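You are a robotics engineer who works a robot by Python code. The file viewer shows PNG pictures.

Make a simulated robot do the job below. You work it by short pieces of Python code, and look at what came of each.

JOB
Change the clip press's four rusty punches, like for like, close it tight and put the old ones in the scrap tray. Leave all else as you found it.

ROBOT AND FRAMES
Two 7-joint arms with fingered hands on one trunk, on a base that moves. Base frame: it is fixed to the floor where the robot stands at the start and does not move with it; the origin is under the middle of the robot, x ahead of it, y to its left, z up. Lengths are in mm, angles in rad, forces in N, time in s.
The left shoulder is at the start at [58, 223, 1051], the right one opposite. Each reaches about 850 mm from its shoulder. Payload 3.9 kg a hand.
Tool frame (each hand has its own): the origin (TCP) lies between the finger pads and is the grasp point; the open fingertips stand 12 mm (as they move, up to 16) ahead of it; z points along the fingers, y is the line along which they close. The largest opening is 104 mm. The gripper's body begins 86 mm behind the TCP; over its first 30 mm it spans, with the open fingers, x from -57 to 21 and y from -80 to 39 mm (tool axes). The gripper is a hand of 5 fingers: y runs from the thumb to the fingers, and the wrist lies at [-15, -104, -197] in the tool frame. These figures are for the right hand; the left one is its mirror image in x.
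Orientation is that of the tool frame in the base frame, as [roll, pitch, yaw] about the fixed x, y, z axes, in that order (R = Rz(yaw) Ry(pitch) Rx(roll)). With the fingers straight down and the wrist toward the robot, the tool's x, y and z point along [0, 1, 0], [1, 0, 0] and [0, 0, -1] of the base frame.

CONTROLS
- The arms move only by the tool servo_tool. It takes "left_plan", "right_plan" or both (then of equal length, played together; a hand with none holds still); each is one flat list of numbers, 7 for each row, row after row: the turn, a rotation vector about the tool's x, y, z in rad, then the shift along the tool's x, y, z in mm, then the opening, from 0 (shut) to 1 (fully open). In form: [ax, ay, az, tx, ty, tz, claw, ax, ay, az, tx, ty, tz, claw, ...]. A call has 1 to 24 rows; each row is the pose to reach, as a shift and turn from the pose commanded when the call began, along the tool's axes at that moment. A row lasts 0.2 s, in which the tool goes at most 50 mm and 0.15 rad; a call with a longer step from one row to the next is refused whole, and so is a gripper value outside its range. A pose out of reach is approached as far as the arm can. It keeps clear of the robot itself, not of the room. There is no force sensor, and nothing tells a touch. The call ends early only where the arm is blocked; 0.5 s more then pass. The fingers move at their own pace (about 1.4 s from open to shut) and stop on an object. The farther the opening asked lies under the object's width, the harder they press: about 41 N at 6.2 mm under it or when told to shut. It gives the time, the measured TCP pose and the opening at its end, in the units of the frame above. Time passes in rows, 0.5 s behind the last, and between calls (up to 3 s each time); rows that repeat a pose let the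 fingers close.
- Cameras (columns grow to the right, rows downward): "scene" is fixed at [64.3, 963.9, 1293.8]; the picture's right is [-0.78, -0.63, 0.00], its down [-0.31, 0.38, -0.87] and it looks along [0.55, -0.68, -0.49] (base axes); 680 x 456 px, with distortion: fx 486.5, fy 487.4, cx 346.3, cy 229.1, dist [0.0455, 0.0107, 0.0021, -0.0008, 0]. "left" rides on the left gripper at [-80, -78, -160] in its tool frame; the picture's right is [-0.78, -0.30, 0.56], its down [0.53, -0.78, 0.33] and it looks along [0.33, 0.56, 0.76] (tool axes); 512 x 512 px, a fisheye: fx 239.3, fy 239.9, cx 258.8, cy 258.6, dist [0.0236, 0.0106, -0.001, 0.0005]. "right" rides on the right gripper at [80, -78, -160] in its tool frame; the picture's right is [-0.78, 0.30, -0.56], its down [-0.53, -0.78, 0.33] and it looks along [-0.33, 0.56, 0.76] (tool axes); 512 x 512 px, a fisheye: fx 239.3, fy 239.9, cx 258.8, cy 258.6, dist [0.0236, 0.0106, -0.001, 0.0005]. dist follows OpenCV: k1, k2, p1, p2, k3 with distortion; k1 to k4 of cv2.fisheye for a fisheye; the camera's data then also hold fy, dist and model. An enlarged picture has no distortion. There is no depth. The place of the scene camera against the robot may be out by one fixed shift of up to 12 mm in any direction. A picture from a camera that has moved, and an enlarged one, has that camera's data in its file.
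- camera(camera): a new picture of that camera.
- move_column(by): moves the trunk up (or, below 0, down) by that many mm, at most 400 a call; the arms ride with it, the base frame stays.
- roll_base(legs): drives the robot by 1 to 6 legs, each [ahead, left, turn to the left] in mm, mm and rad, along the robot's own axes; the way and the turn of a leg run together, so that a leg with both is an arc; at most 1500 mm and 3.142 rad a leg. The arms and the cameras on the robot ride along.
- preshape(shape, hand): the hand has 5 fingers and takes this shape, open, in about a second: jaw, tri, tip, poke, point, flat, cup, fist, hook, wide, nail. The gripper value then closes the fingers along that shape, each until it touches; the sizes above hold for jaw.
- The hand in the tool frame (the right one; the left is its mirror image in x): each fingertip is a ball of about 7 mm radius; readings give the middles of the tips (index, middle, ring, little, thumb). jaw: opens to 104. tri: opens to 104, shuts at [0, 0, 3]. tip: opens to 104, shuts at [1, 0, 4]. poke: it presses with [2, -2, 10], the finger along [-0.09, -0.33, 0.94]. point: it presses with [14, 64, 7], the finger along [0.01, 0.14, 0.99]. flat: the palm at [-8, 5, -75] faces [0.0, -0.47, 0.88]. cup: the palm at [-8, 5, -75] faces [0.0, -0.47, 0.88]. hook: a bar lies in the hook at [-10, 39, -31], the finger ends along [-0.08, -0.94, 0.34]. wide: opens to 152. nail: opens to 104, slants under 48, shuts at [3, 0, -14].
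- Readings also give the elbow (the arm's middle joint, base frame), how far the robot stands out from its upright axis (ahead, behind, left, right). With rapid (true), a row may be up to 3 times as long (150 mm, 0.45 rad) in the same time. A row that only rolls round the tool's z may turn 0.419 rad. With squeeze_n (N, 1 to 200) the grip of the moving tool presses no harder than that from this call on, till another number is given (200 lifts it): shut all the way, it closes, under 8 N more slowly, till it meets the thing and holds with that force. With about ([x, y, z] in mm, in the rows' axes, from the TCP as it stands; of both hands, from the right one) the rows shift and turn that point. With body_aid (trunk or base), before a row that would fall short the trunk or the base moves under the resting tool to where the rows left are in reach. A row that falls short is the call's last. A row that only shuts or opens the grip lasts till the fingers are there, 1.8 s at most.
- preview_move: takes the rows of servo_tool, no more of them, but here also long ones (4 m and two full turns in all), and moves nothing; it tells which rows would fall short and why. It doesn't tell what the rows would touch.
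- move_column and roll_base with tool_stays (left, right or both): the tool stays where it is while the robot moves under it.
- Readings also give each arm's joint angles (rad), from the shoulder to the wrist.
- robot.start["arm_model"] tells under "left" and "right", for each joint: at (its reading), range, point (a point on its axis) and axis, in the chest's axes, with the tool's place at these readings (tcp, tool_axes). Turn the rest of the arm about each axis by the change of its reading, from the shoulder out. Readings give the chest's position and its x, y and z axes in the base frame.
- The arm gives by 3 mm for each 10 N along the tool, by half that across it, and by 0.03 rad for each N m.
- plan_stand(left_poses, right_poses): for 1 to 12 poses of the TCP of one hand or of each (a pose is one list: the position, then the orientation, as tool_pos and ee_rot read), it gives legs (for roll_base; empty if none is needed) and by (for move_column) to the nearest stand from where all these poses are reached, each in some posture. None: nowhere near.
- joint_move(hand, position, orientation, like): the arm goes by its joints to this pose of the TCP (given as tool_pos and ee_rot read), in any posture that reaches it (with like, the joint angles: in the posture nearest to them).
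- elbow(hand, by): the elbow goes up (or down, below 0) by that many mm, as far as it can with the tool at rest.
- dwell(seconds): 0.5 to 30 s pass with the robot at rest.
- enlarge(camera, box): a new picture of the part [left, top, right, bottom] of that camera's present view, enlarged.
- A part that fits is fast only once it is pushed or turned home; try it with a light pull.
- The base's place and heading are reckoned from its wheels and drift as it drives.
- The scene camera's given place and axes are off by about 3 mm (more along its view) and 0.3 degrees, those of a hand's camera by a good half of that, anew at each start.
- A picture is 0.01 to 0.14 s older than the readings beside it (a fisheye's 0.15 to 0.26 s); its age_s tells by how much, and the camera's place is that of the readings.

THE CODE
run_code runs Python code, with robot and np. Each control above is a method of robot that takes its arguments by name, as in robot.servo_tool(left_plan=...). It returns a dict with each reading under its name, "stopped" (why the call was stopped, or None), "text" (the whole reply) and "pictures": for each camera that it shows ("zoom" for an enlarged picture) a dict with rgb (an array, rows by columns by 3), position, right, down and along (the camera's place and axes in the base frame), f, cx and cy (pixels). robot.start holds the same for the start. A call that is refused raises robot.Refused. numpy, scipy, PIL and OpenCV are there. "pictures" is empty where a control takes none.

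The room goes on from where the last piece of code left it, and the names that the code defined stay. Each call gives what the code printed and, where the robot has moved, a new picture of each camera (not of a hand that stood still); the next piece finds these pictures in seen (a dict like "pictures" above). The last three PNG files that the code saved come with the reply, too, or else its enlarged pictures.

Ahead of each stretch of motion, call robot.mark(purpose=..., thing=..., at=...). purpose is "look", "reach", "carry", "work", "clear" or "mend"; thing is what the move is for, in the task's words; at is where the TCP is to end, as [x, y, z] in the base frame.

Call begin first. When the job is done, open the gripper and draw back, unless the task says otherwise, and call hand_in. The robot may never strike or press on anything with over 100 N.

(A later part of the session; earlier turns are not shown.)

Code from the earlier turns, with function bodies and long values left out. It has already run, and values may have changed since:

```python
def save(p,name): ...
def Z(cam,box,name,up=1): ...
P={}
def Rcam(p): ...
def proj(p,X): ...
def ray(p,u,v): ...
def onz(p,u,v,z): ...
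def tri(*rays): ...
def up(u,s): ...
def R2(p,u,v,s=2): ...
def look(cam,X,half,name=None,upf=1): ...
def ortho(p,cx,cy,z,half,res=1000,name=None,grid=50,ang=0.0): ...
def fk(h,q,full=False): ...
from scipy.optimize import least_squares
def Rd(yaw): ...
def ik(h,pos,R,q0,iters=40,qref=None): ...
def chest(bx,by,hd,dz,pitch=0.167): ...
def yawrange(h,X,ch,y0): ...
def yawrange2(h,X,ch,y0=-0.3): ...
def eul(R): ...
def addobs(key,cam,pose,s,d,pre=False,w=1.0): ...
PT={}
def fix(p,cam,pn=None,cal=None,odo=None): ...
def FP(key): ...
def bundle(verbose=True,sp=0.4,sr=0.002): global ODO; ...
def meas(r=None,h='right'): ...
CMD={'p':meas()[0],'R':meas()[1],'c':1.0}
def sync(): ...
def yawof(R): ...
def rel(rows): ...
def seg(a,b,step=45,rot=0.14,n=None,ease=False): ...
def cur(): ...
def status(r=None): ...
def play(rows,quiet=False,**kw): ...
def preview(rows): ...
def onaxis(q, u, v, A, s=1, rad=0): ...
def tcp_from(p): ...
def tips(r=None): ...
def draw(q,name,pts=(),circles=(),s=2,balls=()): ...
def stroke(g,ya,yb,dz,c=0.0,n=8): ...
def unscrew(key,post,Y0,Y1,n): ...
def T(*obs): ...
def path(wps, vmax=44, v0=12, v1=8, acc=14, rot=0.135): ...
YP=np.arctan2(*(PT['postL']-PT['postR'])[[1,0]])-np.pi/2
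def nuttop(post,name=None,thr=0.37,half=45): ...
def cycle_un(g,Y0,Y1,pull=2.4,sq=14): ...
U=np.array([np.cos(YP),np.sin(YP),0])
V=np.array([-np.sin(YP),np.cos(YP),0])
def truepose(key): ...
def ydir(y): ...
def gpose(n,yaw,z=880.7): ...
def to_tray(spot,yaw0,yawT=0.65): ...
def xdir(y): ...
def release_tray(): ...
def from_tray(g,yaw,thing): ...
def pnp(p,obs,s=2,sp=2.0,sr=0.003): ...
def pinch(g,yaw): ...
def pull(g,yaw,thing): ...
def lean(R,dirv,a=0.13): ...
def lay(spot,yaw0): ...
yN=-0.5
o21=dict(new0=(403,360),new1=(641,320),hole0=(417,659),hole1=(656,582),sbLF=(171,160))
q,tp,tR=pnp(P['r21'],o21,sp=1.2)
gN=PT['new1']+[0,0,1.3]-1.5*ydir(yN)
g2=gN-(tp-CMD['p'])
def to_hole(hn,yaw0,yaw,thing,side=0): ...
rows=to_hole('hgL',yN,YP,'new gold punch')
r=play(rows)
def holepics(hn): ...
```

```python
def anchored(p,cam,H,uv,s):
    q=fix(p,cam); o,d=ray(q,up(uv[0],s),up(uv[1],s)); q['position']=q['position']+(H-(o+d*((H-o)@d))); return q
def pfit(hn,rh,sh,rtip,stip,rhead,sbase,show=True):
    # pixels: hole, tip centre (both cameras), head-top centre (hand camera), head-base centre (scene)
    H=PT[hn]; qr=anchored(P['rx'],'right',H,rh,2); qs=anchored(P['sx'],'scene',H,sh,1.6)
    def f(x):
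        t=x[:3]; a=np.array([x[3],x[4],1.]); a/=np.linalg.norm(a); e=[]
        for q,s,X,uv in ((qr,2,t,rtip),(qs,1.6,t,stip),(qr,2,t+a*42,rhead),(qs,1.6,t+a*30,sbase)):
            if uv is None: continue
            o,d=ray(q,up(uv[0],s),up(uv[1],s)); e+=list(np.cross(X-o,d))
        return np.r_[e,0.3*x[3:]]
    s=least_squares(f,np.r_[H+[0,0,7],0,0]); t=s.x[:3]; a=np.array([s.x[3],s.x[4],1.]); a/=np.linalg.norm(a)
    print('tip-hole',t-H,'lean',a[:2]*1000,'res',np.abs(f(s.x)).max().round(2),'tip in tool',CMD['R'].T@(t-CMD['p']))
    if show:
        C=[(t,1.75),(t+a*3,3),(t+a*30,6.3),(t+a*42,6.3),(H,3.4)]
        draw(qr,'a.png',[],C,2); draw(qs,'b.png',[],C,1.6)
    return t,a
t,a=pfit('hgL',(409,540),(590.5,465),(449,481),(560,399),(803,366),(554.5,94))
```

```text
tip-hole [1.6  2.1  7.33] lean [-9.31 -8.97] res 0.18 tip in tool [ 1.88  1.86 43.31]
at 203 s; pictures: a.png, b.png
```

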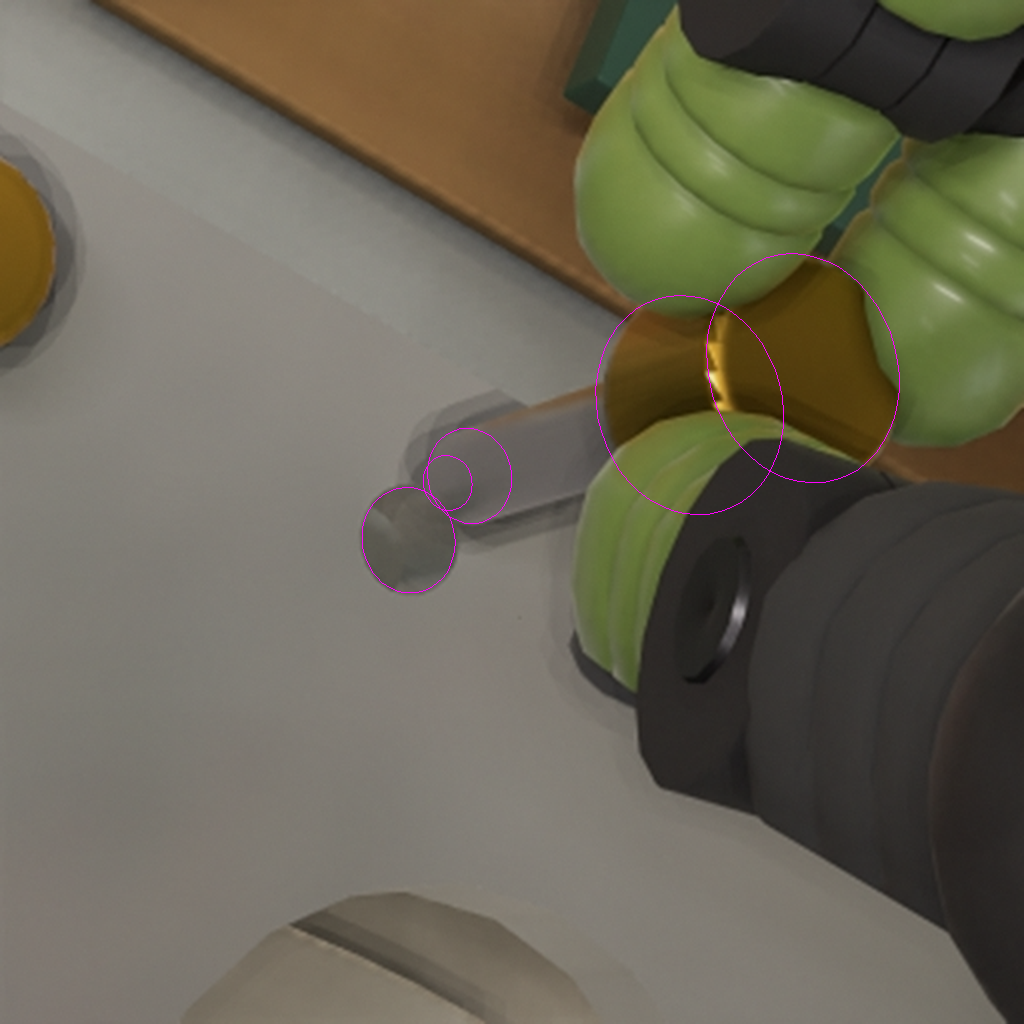

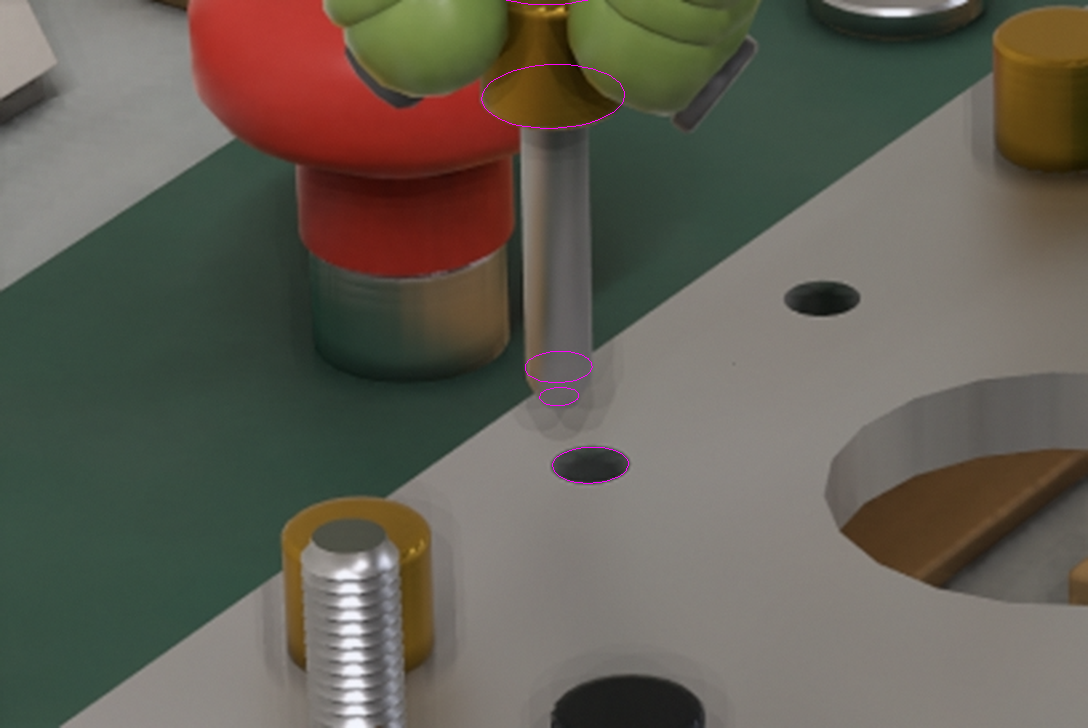

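```python
d=PT['hgL']-t; p=CMD['p']+[d[0],d[1],0]
r=play([(p-[0,0,2.5],CMD['R'],0.),(p-[0,0,5.2],CMD['R'],0.)])
import time
time.sleep(0.3); holepics('hgL')
```

```text
t 203.6 pos [583.7 400.1 911. ] yaw 0.128 err [-0.33  1.36 -1.5 ] rot err(mrad) [-6. -2.  1.] w 3.3 stopped None
at 204 s; pictures: scene, right, a.png, b.png
```

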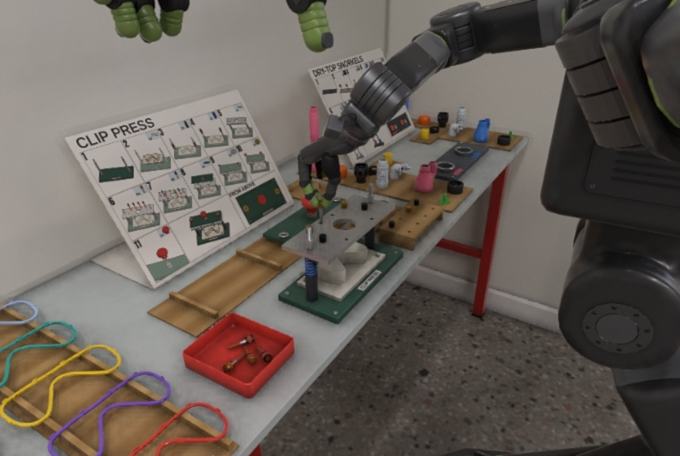

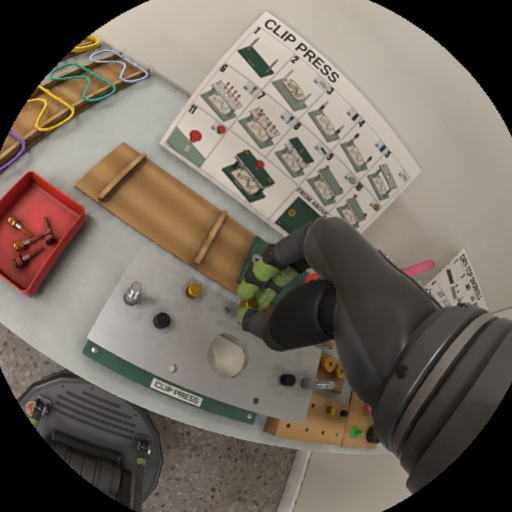

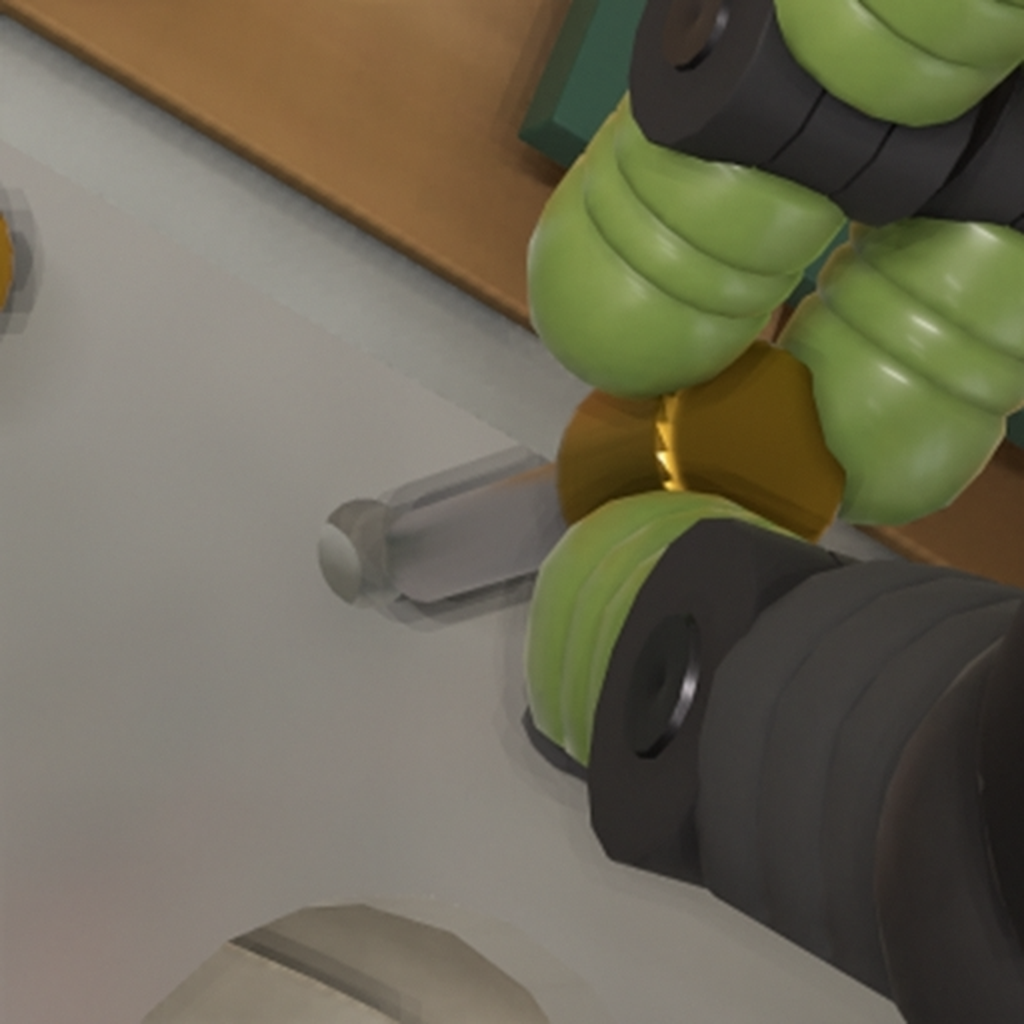

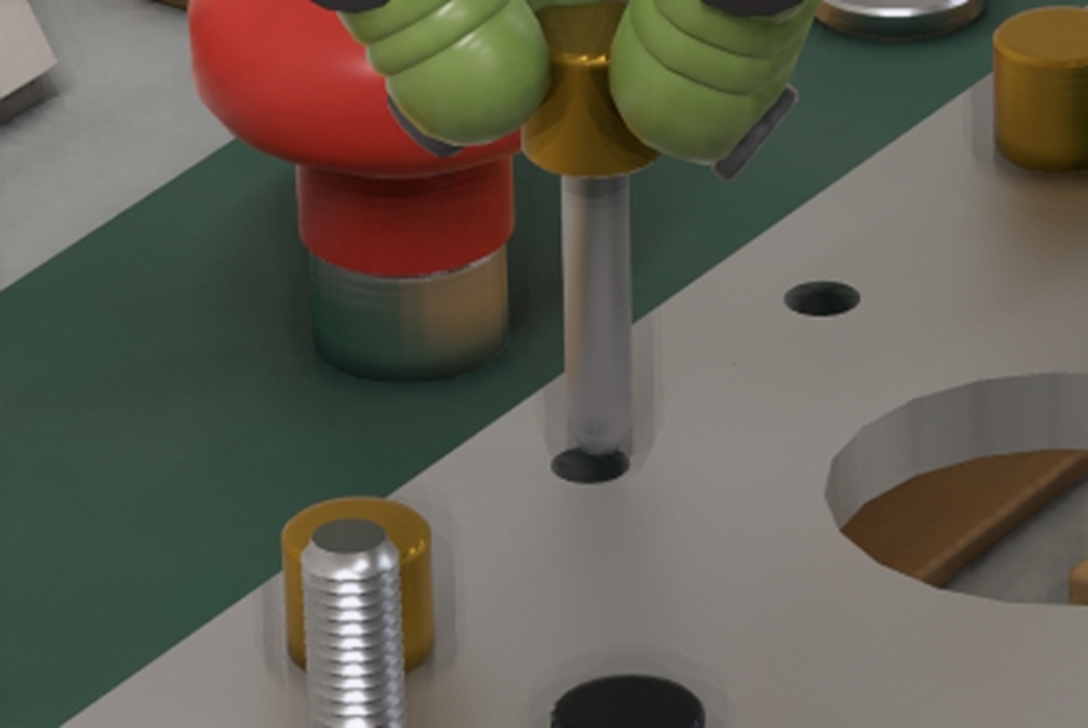

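```python
t,a=pfit('hgL',(365,552),(590.5,465),(404,561),(600,447),(757,446),(595,142),False)
d=PT['hgL']-t; p=CMD['p']+[0.7*d[0],0.7*d[1],0]; h=t[2]-PT['hgL'][2]
robot.mark(purpose='work',thing='new gold punch',at=list(p-[0,0,h+30]))
r=play([(p-[0,0,dz],CMD['R'],0.) for dz in (h*0.5,h+1.5,h+4,h+8)])
time.sleep(0.2); holepics('hgL')
```

```text
tip-hole [ 0.69 -2.21  0.95] lean [  0.79 -17.45] res 0.2 tip in tool [-0.4   2.27 44.49]
t 204.8 pos [582.9 401.6 902.9] yaw 0.128 err [-0.64  1.31 -0.65] rot err(mrad) [-5. -4.  1.] w 3.5 stopped None
at 205 s; pictures: scene, right, a.png, b.png
```

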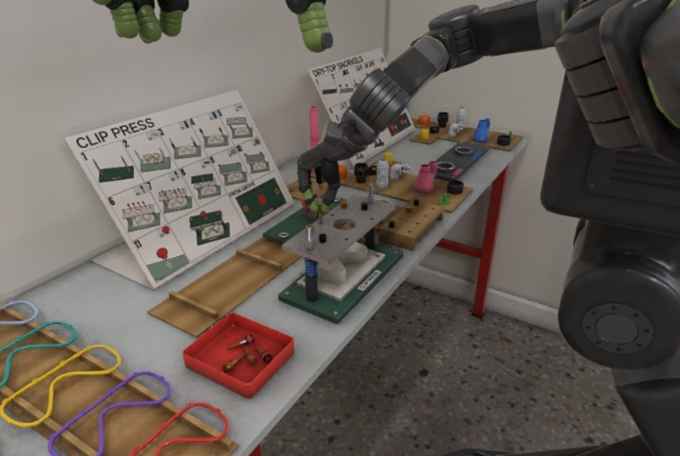

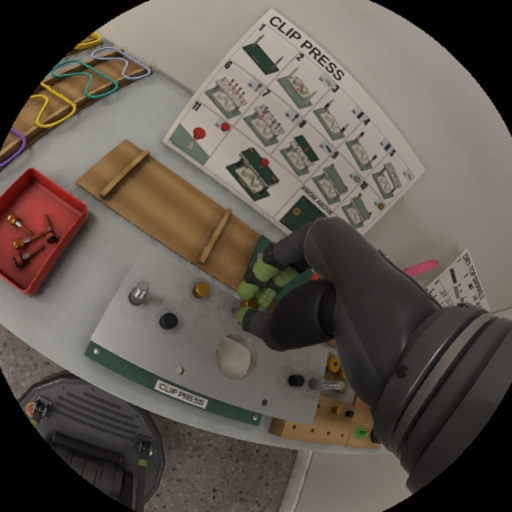

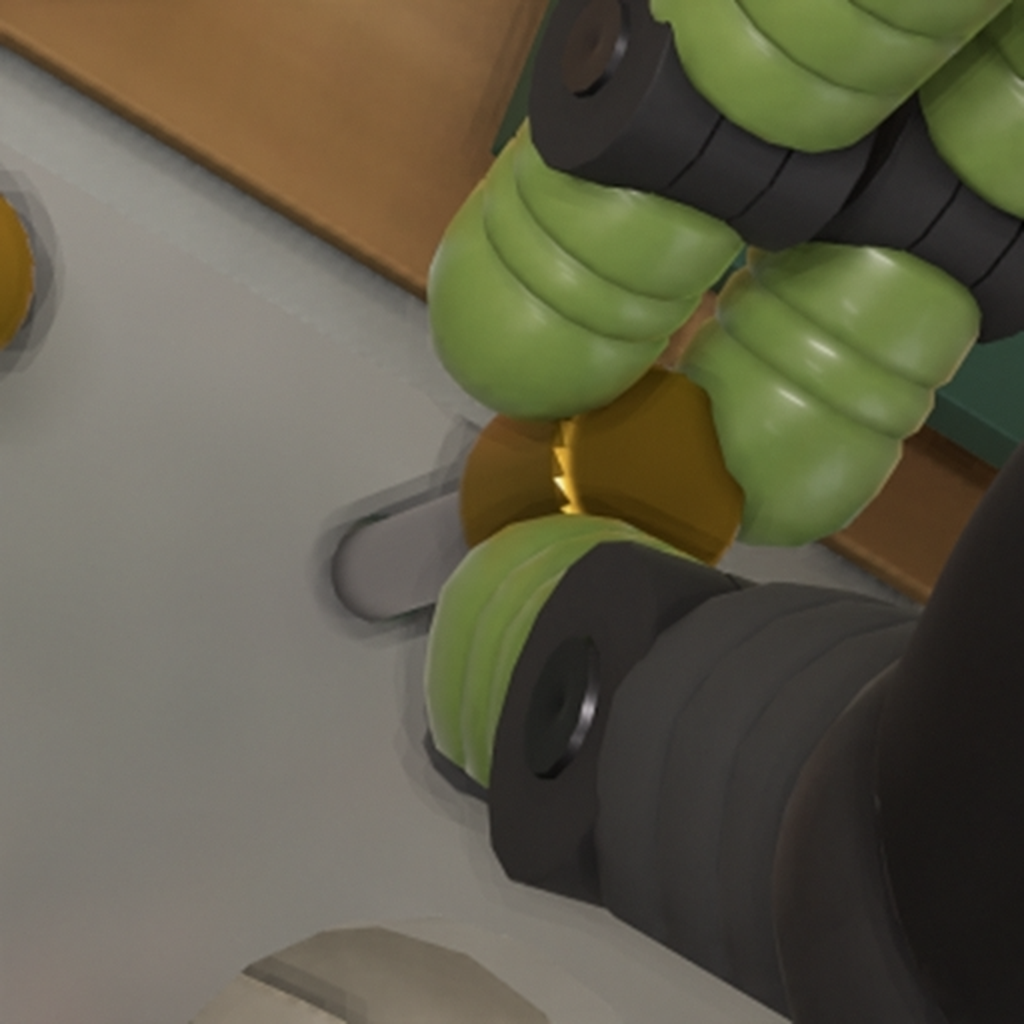

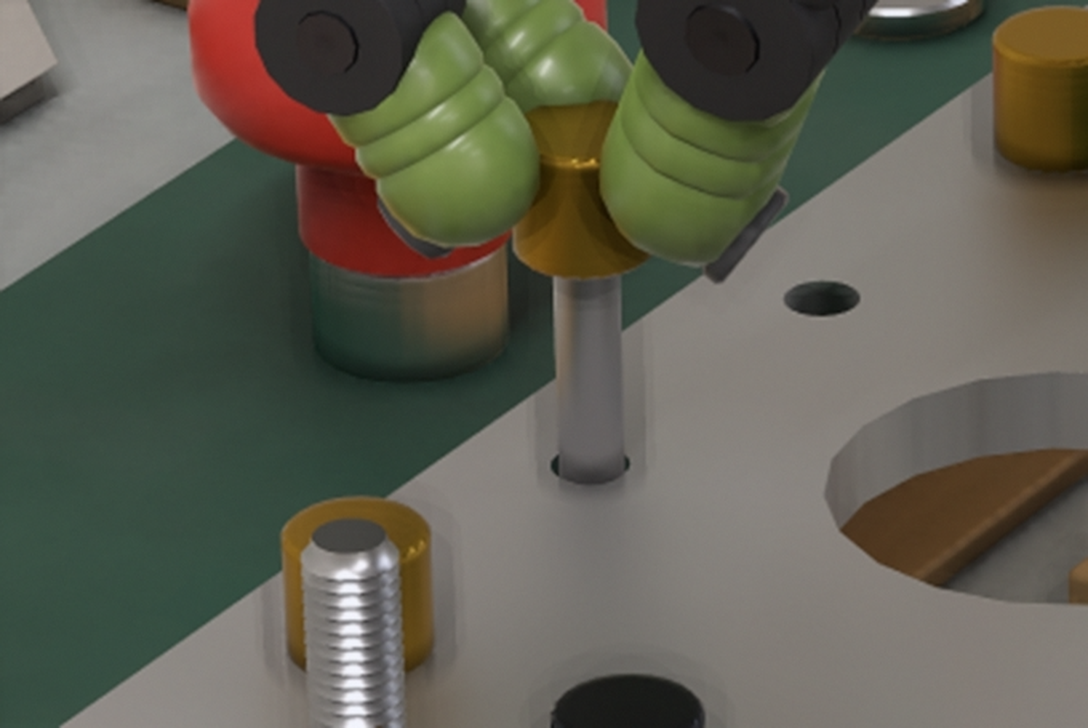

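```python
def seat(z=879.5):
    p=CMD['p'].copy(); zs=[zz for zz in (p[2]-7,p[2]-15) if zz>z+5]+[z+3,z]
    r=play([(np.array([p[0],p[1],zz]),CMD['R'],0.) for zz in zs]); return r
seat(); time.sleep(0.2); P['sx']=look('scene',PT['hgL']+[0,0,8],30,'b.png',1.6)
def leave_to_rack(nn,yaw0,yaw,thing):
    p=CMD['p'].copy()
    robot.mark(purpose='clear',thing='new punch',at=list(p+[0,0,30]))
    play([(p+[0,0,1.5],CMD['R'],0.),(p+[0,0,1.5],CMD['R'],.26)],quiet=True)
    gN=PT[nn]+[0,0,1.3]-1.5*ydir(yaw); robot.mark(purpose='reach',thing=thing,at=list(gN))
    rows=path([(p+[0,0,30],yaw0,.27),(np.array([(p[0]+gN[0])/2,280,950]),(yaw0+yaw)/2,.27),(gN+[0,5,105],yaw,.27),(gN+[0,0,20],yaw,.27)],v0=12,v1=7)
    r=play(rows); return gN
gN=leave_to_rack('new2',YP,yN,'second new gold punch')
```

```text
t 205.9 pos [584.8 400.7 880.5] yaw 0.130 err [1.26 0.41 1.  ] rot err(mrad) [-3. -4.  3.] w 3.5 stopped None
t 211.6 pos [573.4 122.9 817.2] yaw -0.493 err [2.09 2.4  1.57] rot err(mrad) [-1. -4.  7.] w 27.1 stopped None
at 212 s; pictures: scene, right, b.png
```

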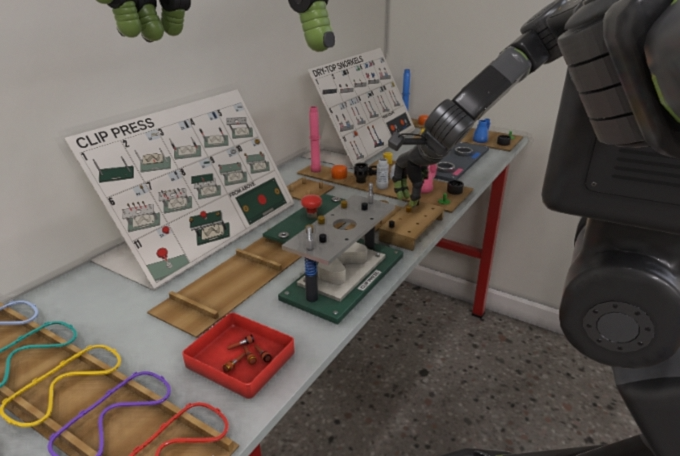

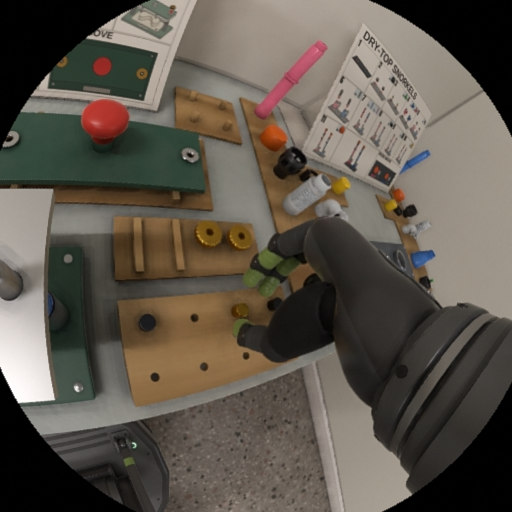

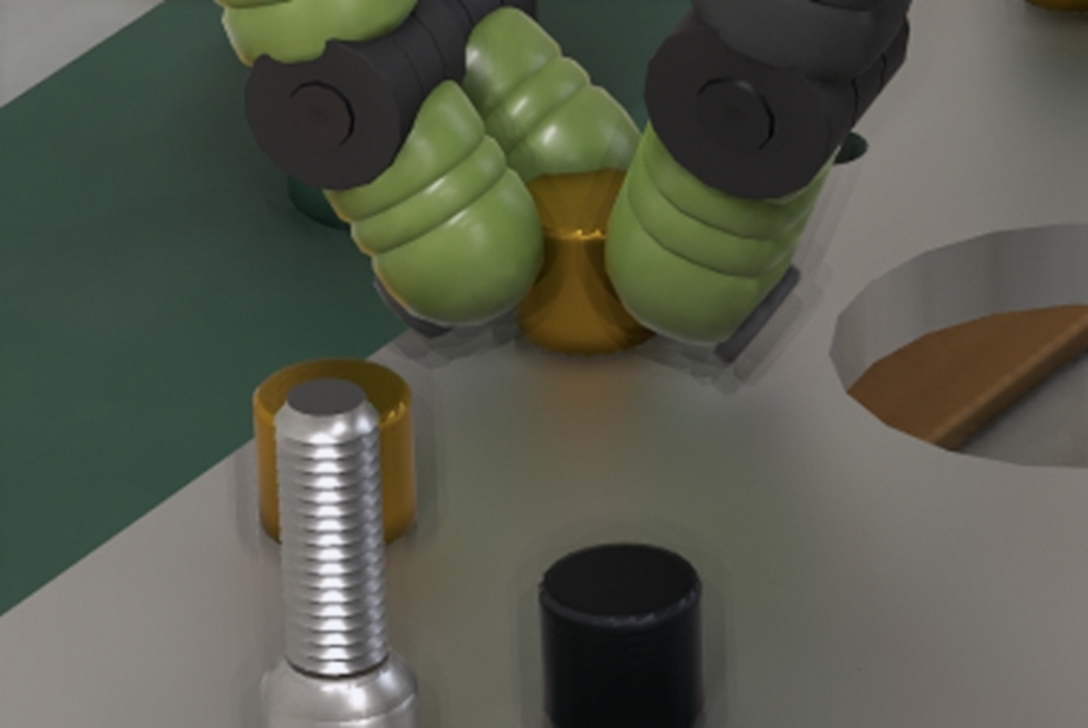

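```python
P['rx']=look('right',PT['new2']+V*25-U*15,70,'a.png',2); P['sx']=look('scene',PT['hgL']+[0,0,8],40,'b.png',1.6); print(tcp_from(P['rx'])[0]-CMD['p'])
```

```text
[3.78 2.08 1.05]
at 212 s; pictures: a.png, b.png
```

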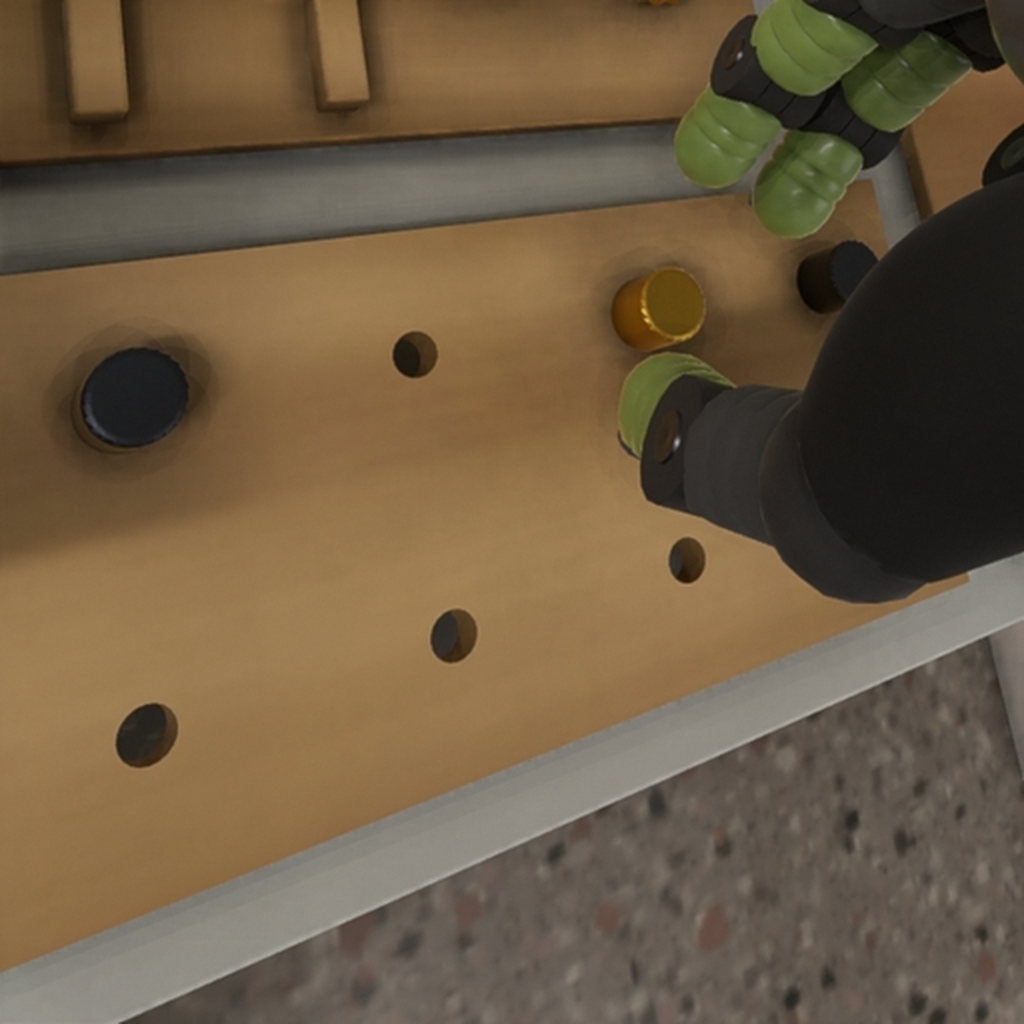

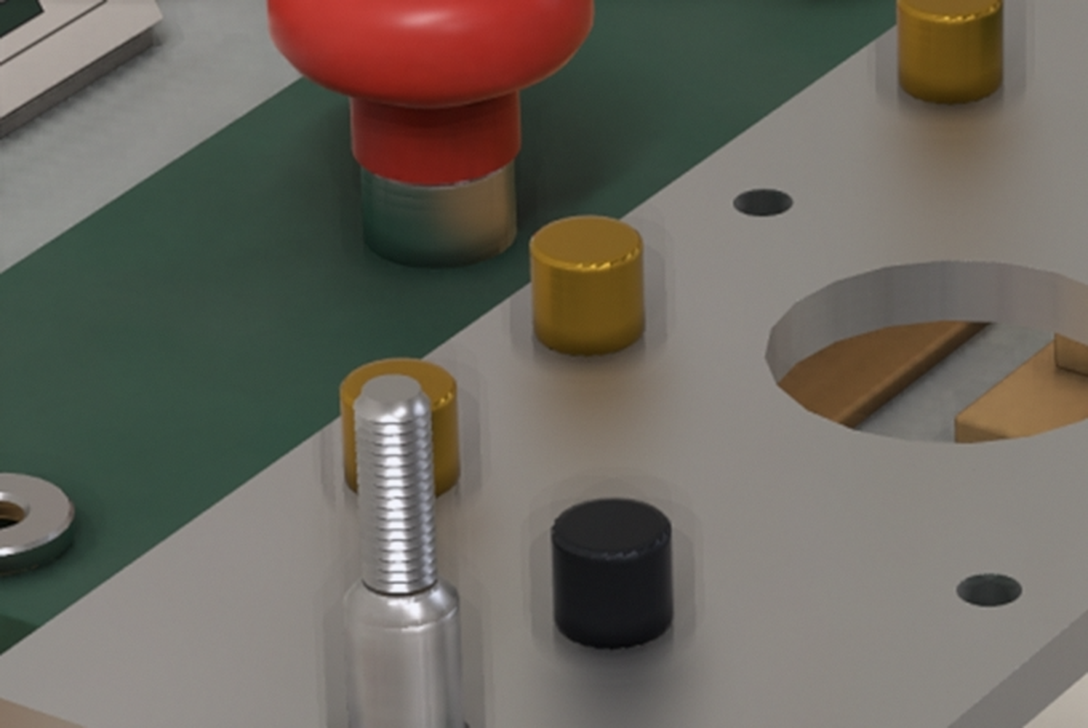

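```python
q,tp,tR=pnp(P['rx'],dict(new0=(135,397),new2=(673,303),hole0=(146,735),hole1=(454,635),hole2=(687,560)),sp=1.2)
g2=gN-0.7*(tp-CMD['p'])
r=play([(g2+[0,0,11],Rd(yN),.26),(g2+[0,0,4],Rd(yN),.25),(g2+[0,0,1.5],Rd(yN),.25)]); print(r['right_joint angles'])
time.sleep(0.4); P['rx']=look('right',PT['new2']+V*25-U*15,70,'a.png',2)
```

```text
pnp rms 0.29878424780195356 true-cmd [2.81 0.8  0.96] rot [-0.04 -0.46  7.89]
t 212.6 pos [572.  122.2 795.5] yaw -0.494 err [ 2.65  2.25 -0.96] rot err(mrad) [ 0. -2.  6.] w 26.8 stopped None
[1.061, 1.086, -1.829, 2.061, -2.813, 1.354, -1.054]
at 213 s; pictures: scene, right, a.png
```

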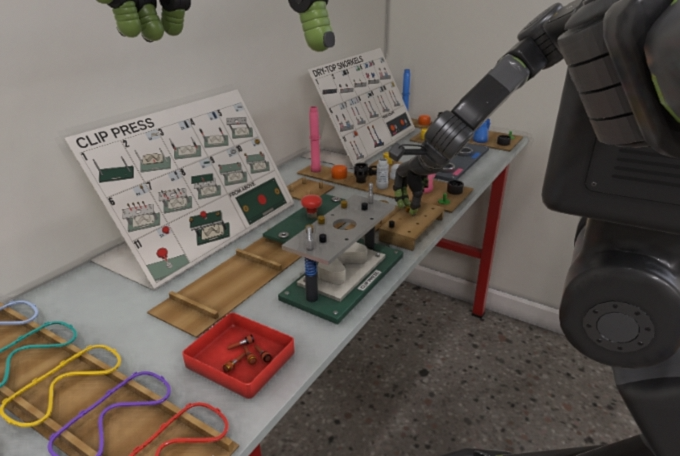

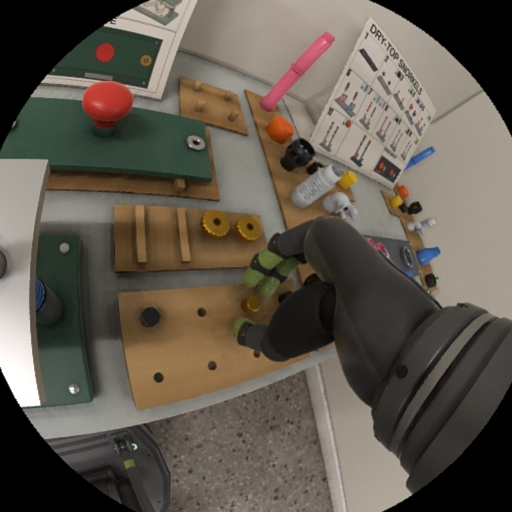

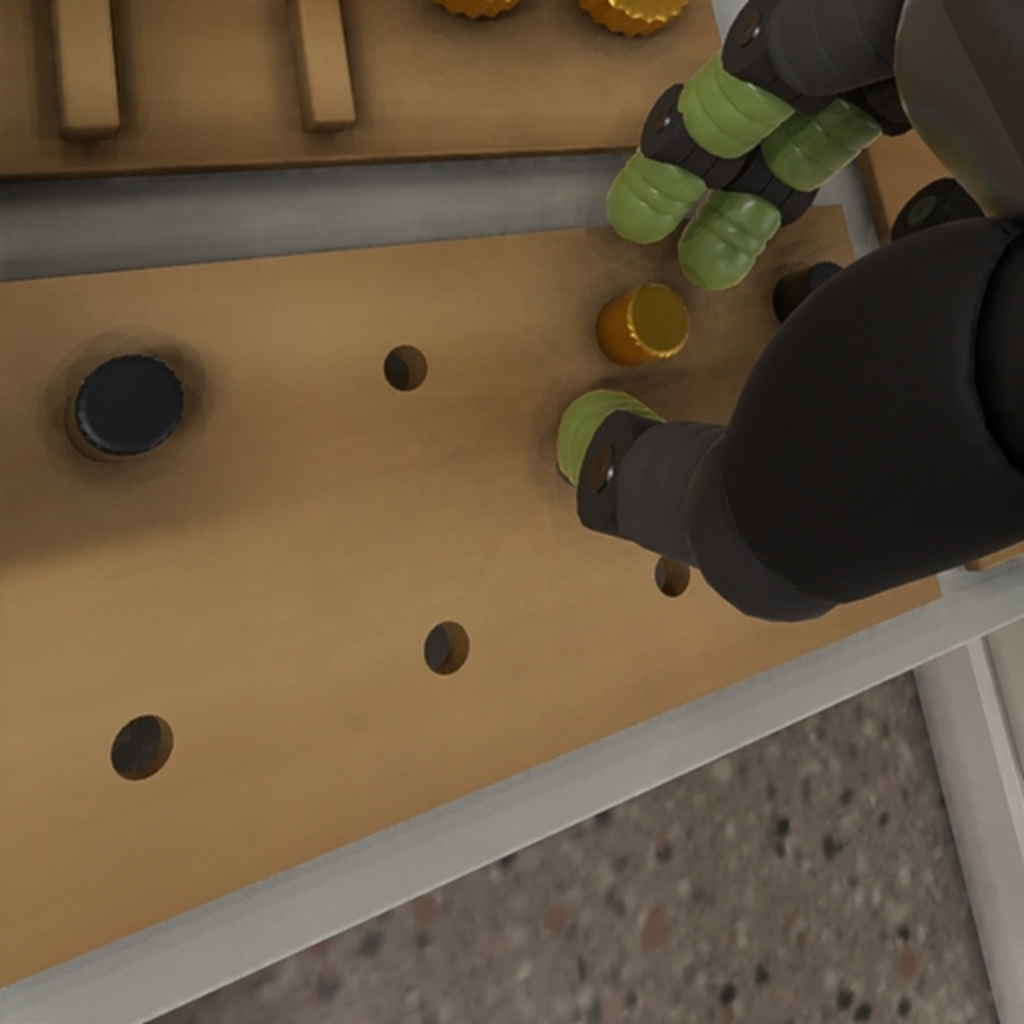

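```python
q,tp,tR=pnp(P['rx'],dict(new0=(130,404),new2=(658,320),hole0=(142,747),hole1=(447,648),hole2=(673,574)),sp=1.2)
print('left to go',gN-tp)
g3=CMD['p']+(gN-tp)*[.8,.8,1]
r=play([(g3,Rd(yN),.25),(g3,Rd(yN),0.)],squeeze_n=10); print(r['right_fingertips'])
t=np.array(r['right_fingertips']); assert abs(t[0,1]-t[1,1])<5 and t[4,1]<-7
r=play(to_hole('hgR',yN,YP,'second new gold punch')[:-1]+[(PT['hgR']+[0,0,50.5]-1.5*U-1.0*V,Rd(YP),0.)]); print(r['right_fingertips'])
```

```text
pnp rms 0.2058566555813885 true-cmd [2.86 0.74 0.71] rot [-0.53 -2.17  8.53]
left to go [-0.9  -0.18 -1.54]
t 213.6 pos [570.5 120.7 795.2] yaw -0.493 err [1.87 0.9  0.28] rot err(mrad) [ 2. -4.  7.] w 5.4 stopped None
[[9.4, 9.5, 4.6], [-8.6, 11.0, 3.6], [-24.5, -6.3, -54.7], [-36.0, -7.7, -60.9], [0.3, -12.0, 3.9]]
t 217.7 pos [587.1 366.2 916.9] yaw 0.135 err [-1.56  3.75 -0.8 ] rot err(mrad) [ 1. -7.  8.] w 6.2 stopped None
[[8.7, 8.4, 4.1], [-7.4, 9.6, 3.5], [-25.1, -4.1, -64.9], [-37.5, -5.9, -70.1], [1.1, -9.4, 1.7]]
at 218 s; pictures: scene, right
```

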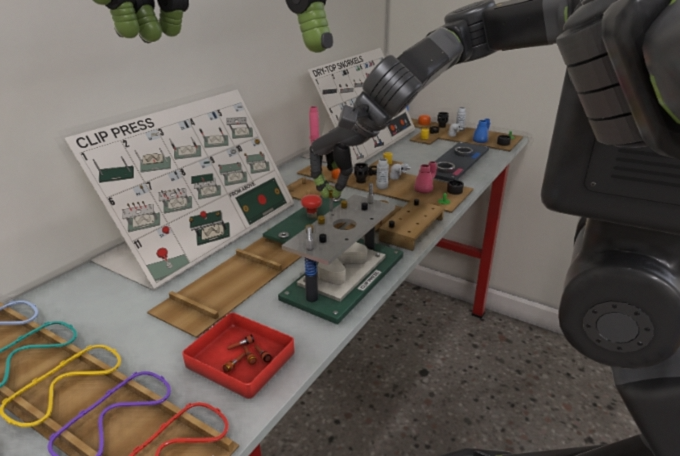

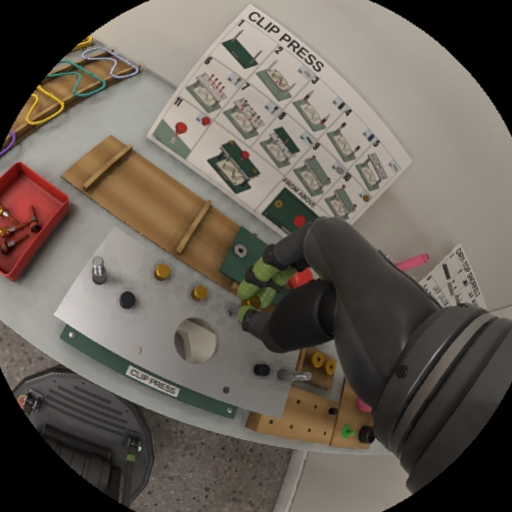

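```python
holepics('hgR')
```

```text
at 218 s; pictures: a.png, b.png
```

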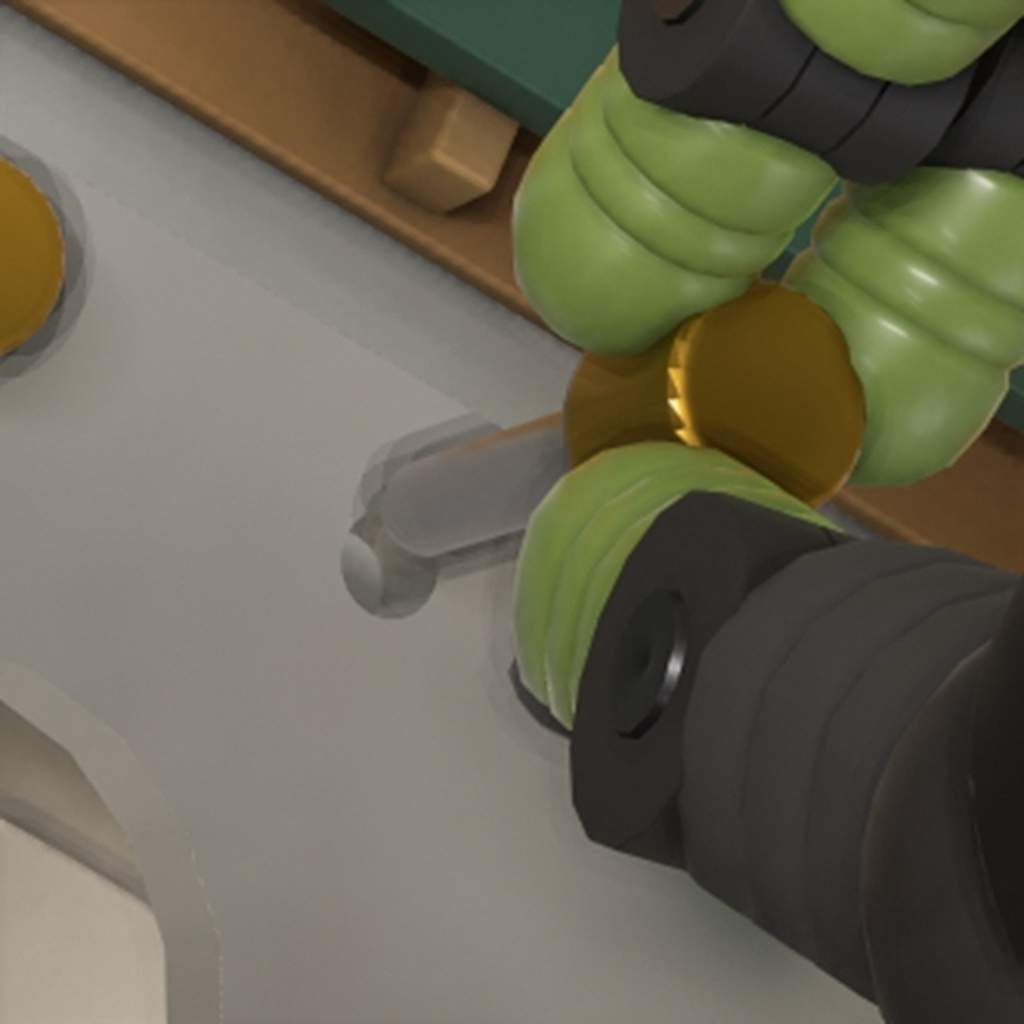

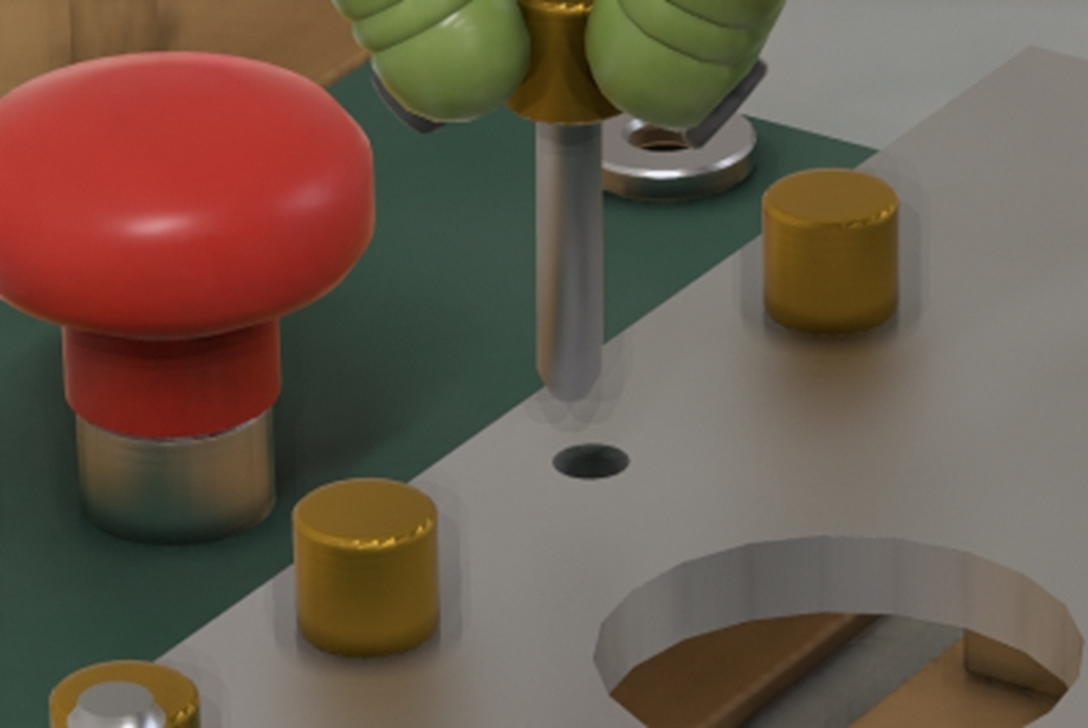

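```python
t,a=pfit('hgR',(389,565),(591,461),(404,514),(571,394),(765,395),(568,90),False)
def near(hn,t,gain=0.8,left=1.8):
    d=PT[hn]-t; p=CMD['p']+[gain*d[0],gain*d[1],0]; h=-d[2]-left
    play([(p-[0,0,h*.5],CMD['R'],0.),(p-[0,0,h],CMD['R'],0.)]); time.sleep(0.6); holepics(hn)
near('hgR',t)
```

```text
tip-hole [-0.94  3.97  9.3 ] lean [ -9.55 -10.86] res 0.32 tip in tool [ 5.05  1.07 41.2 ]
t 218.5 pos [589.6 362.8 909.6] yaw 0.135 err [ 0.18  3.52 -0.6 ] rot err(mrad) [ 1. -5.  8.] w 6.2 stopped None
at 219 s; pictures: scene, right, a.png, b.png
```

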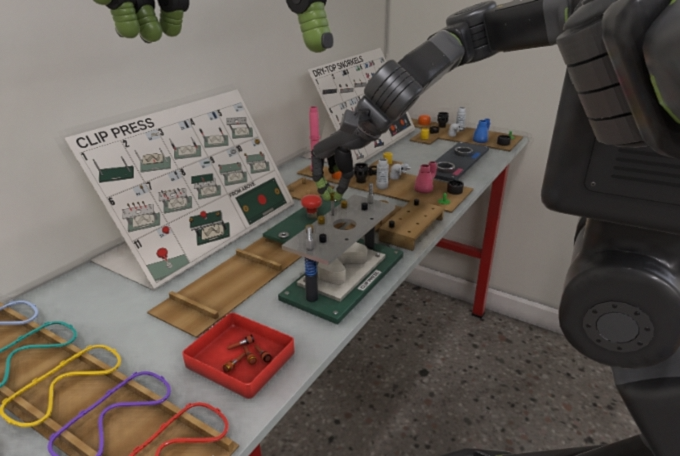

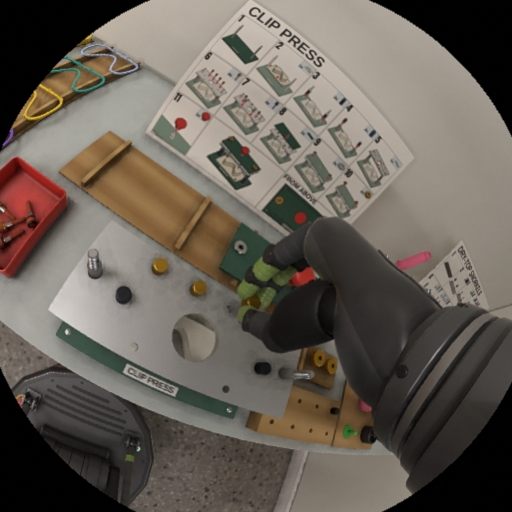

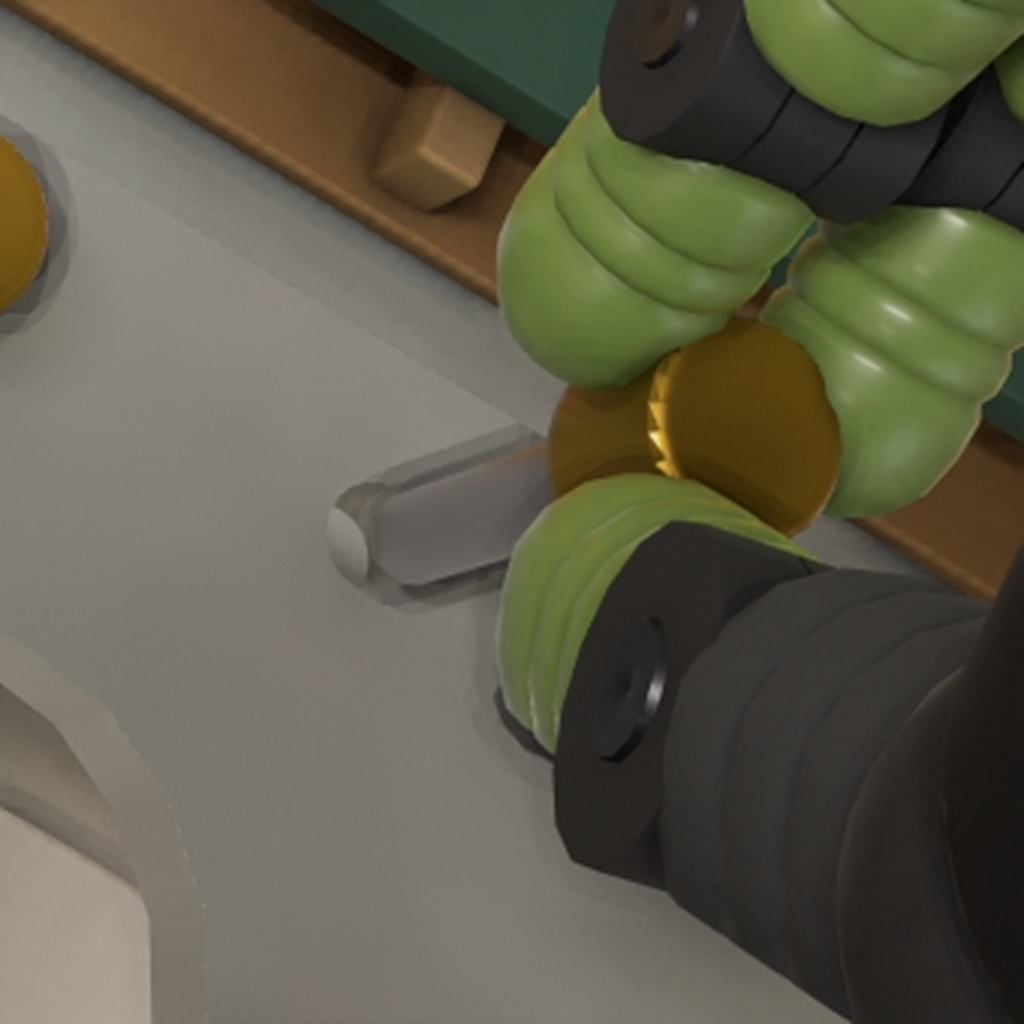

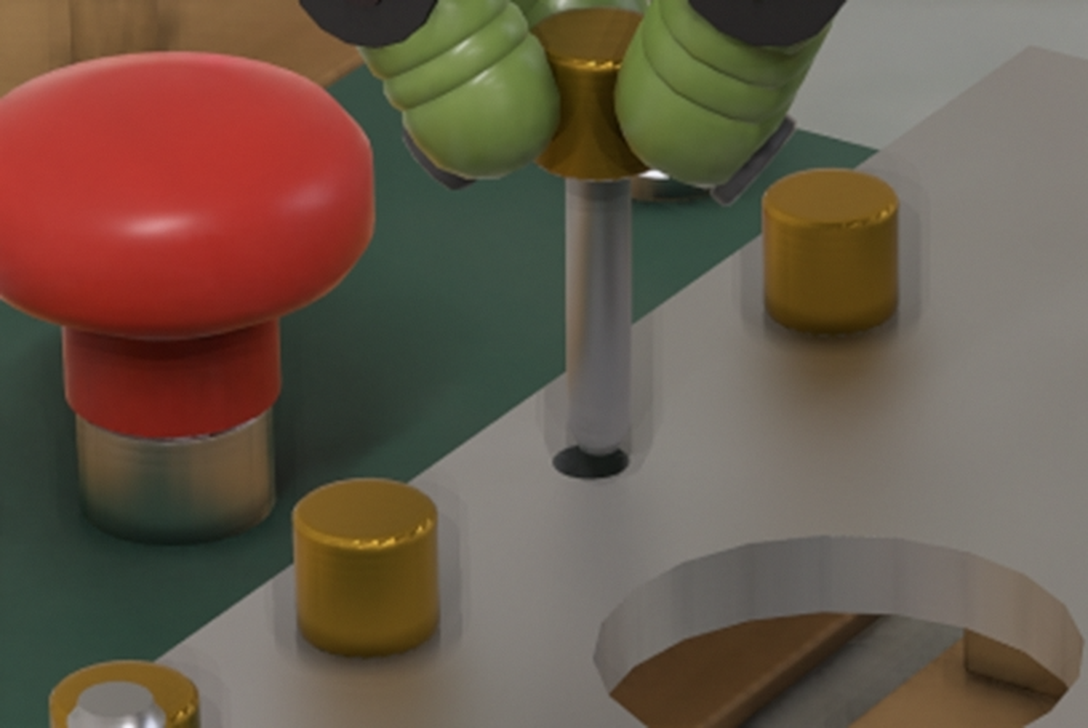

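```python
t,a=pfit('hgR',(373,535),(591,461),(390,544),(600,447),(742,429),(598,146),False)
def enter(hn,t,thing,gain=0.7):
    d=PT[hn]-t; p=CMD['p']+[gain*d[0],gain*d[1],0]; h=max(-d[2],0.5)
    robot.mark(purpose='work',thing=thing,at=list(p-[0,0,h+30]))
    play([(p-[0,0,dz],CMD['R'],0.) for dz in (h*0.4,h+1.5,h+4,h+7)]); time.sleep(0.2); holepics(hn)
enter('hgR',t,'second new gold punch')
```

```text
tip-hole [-0.66 -0.56  1.84] lean [ -9.33 -13.56] res 0.31 tip in tool [ 3.77  0.43 41.16]
t 219.7 pos [590.3 361.9 900.3] yaw 0.135 err [ 0.42  2.23 -1.06] rot err(mrad) [ 1. -5.  8.] w 6.2 stopped None
at 220 s; pictures: scene, right, a.png, b.png
```

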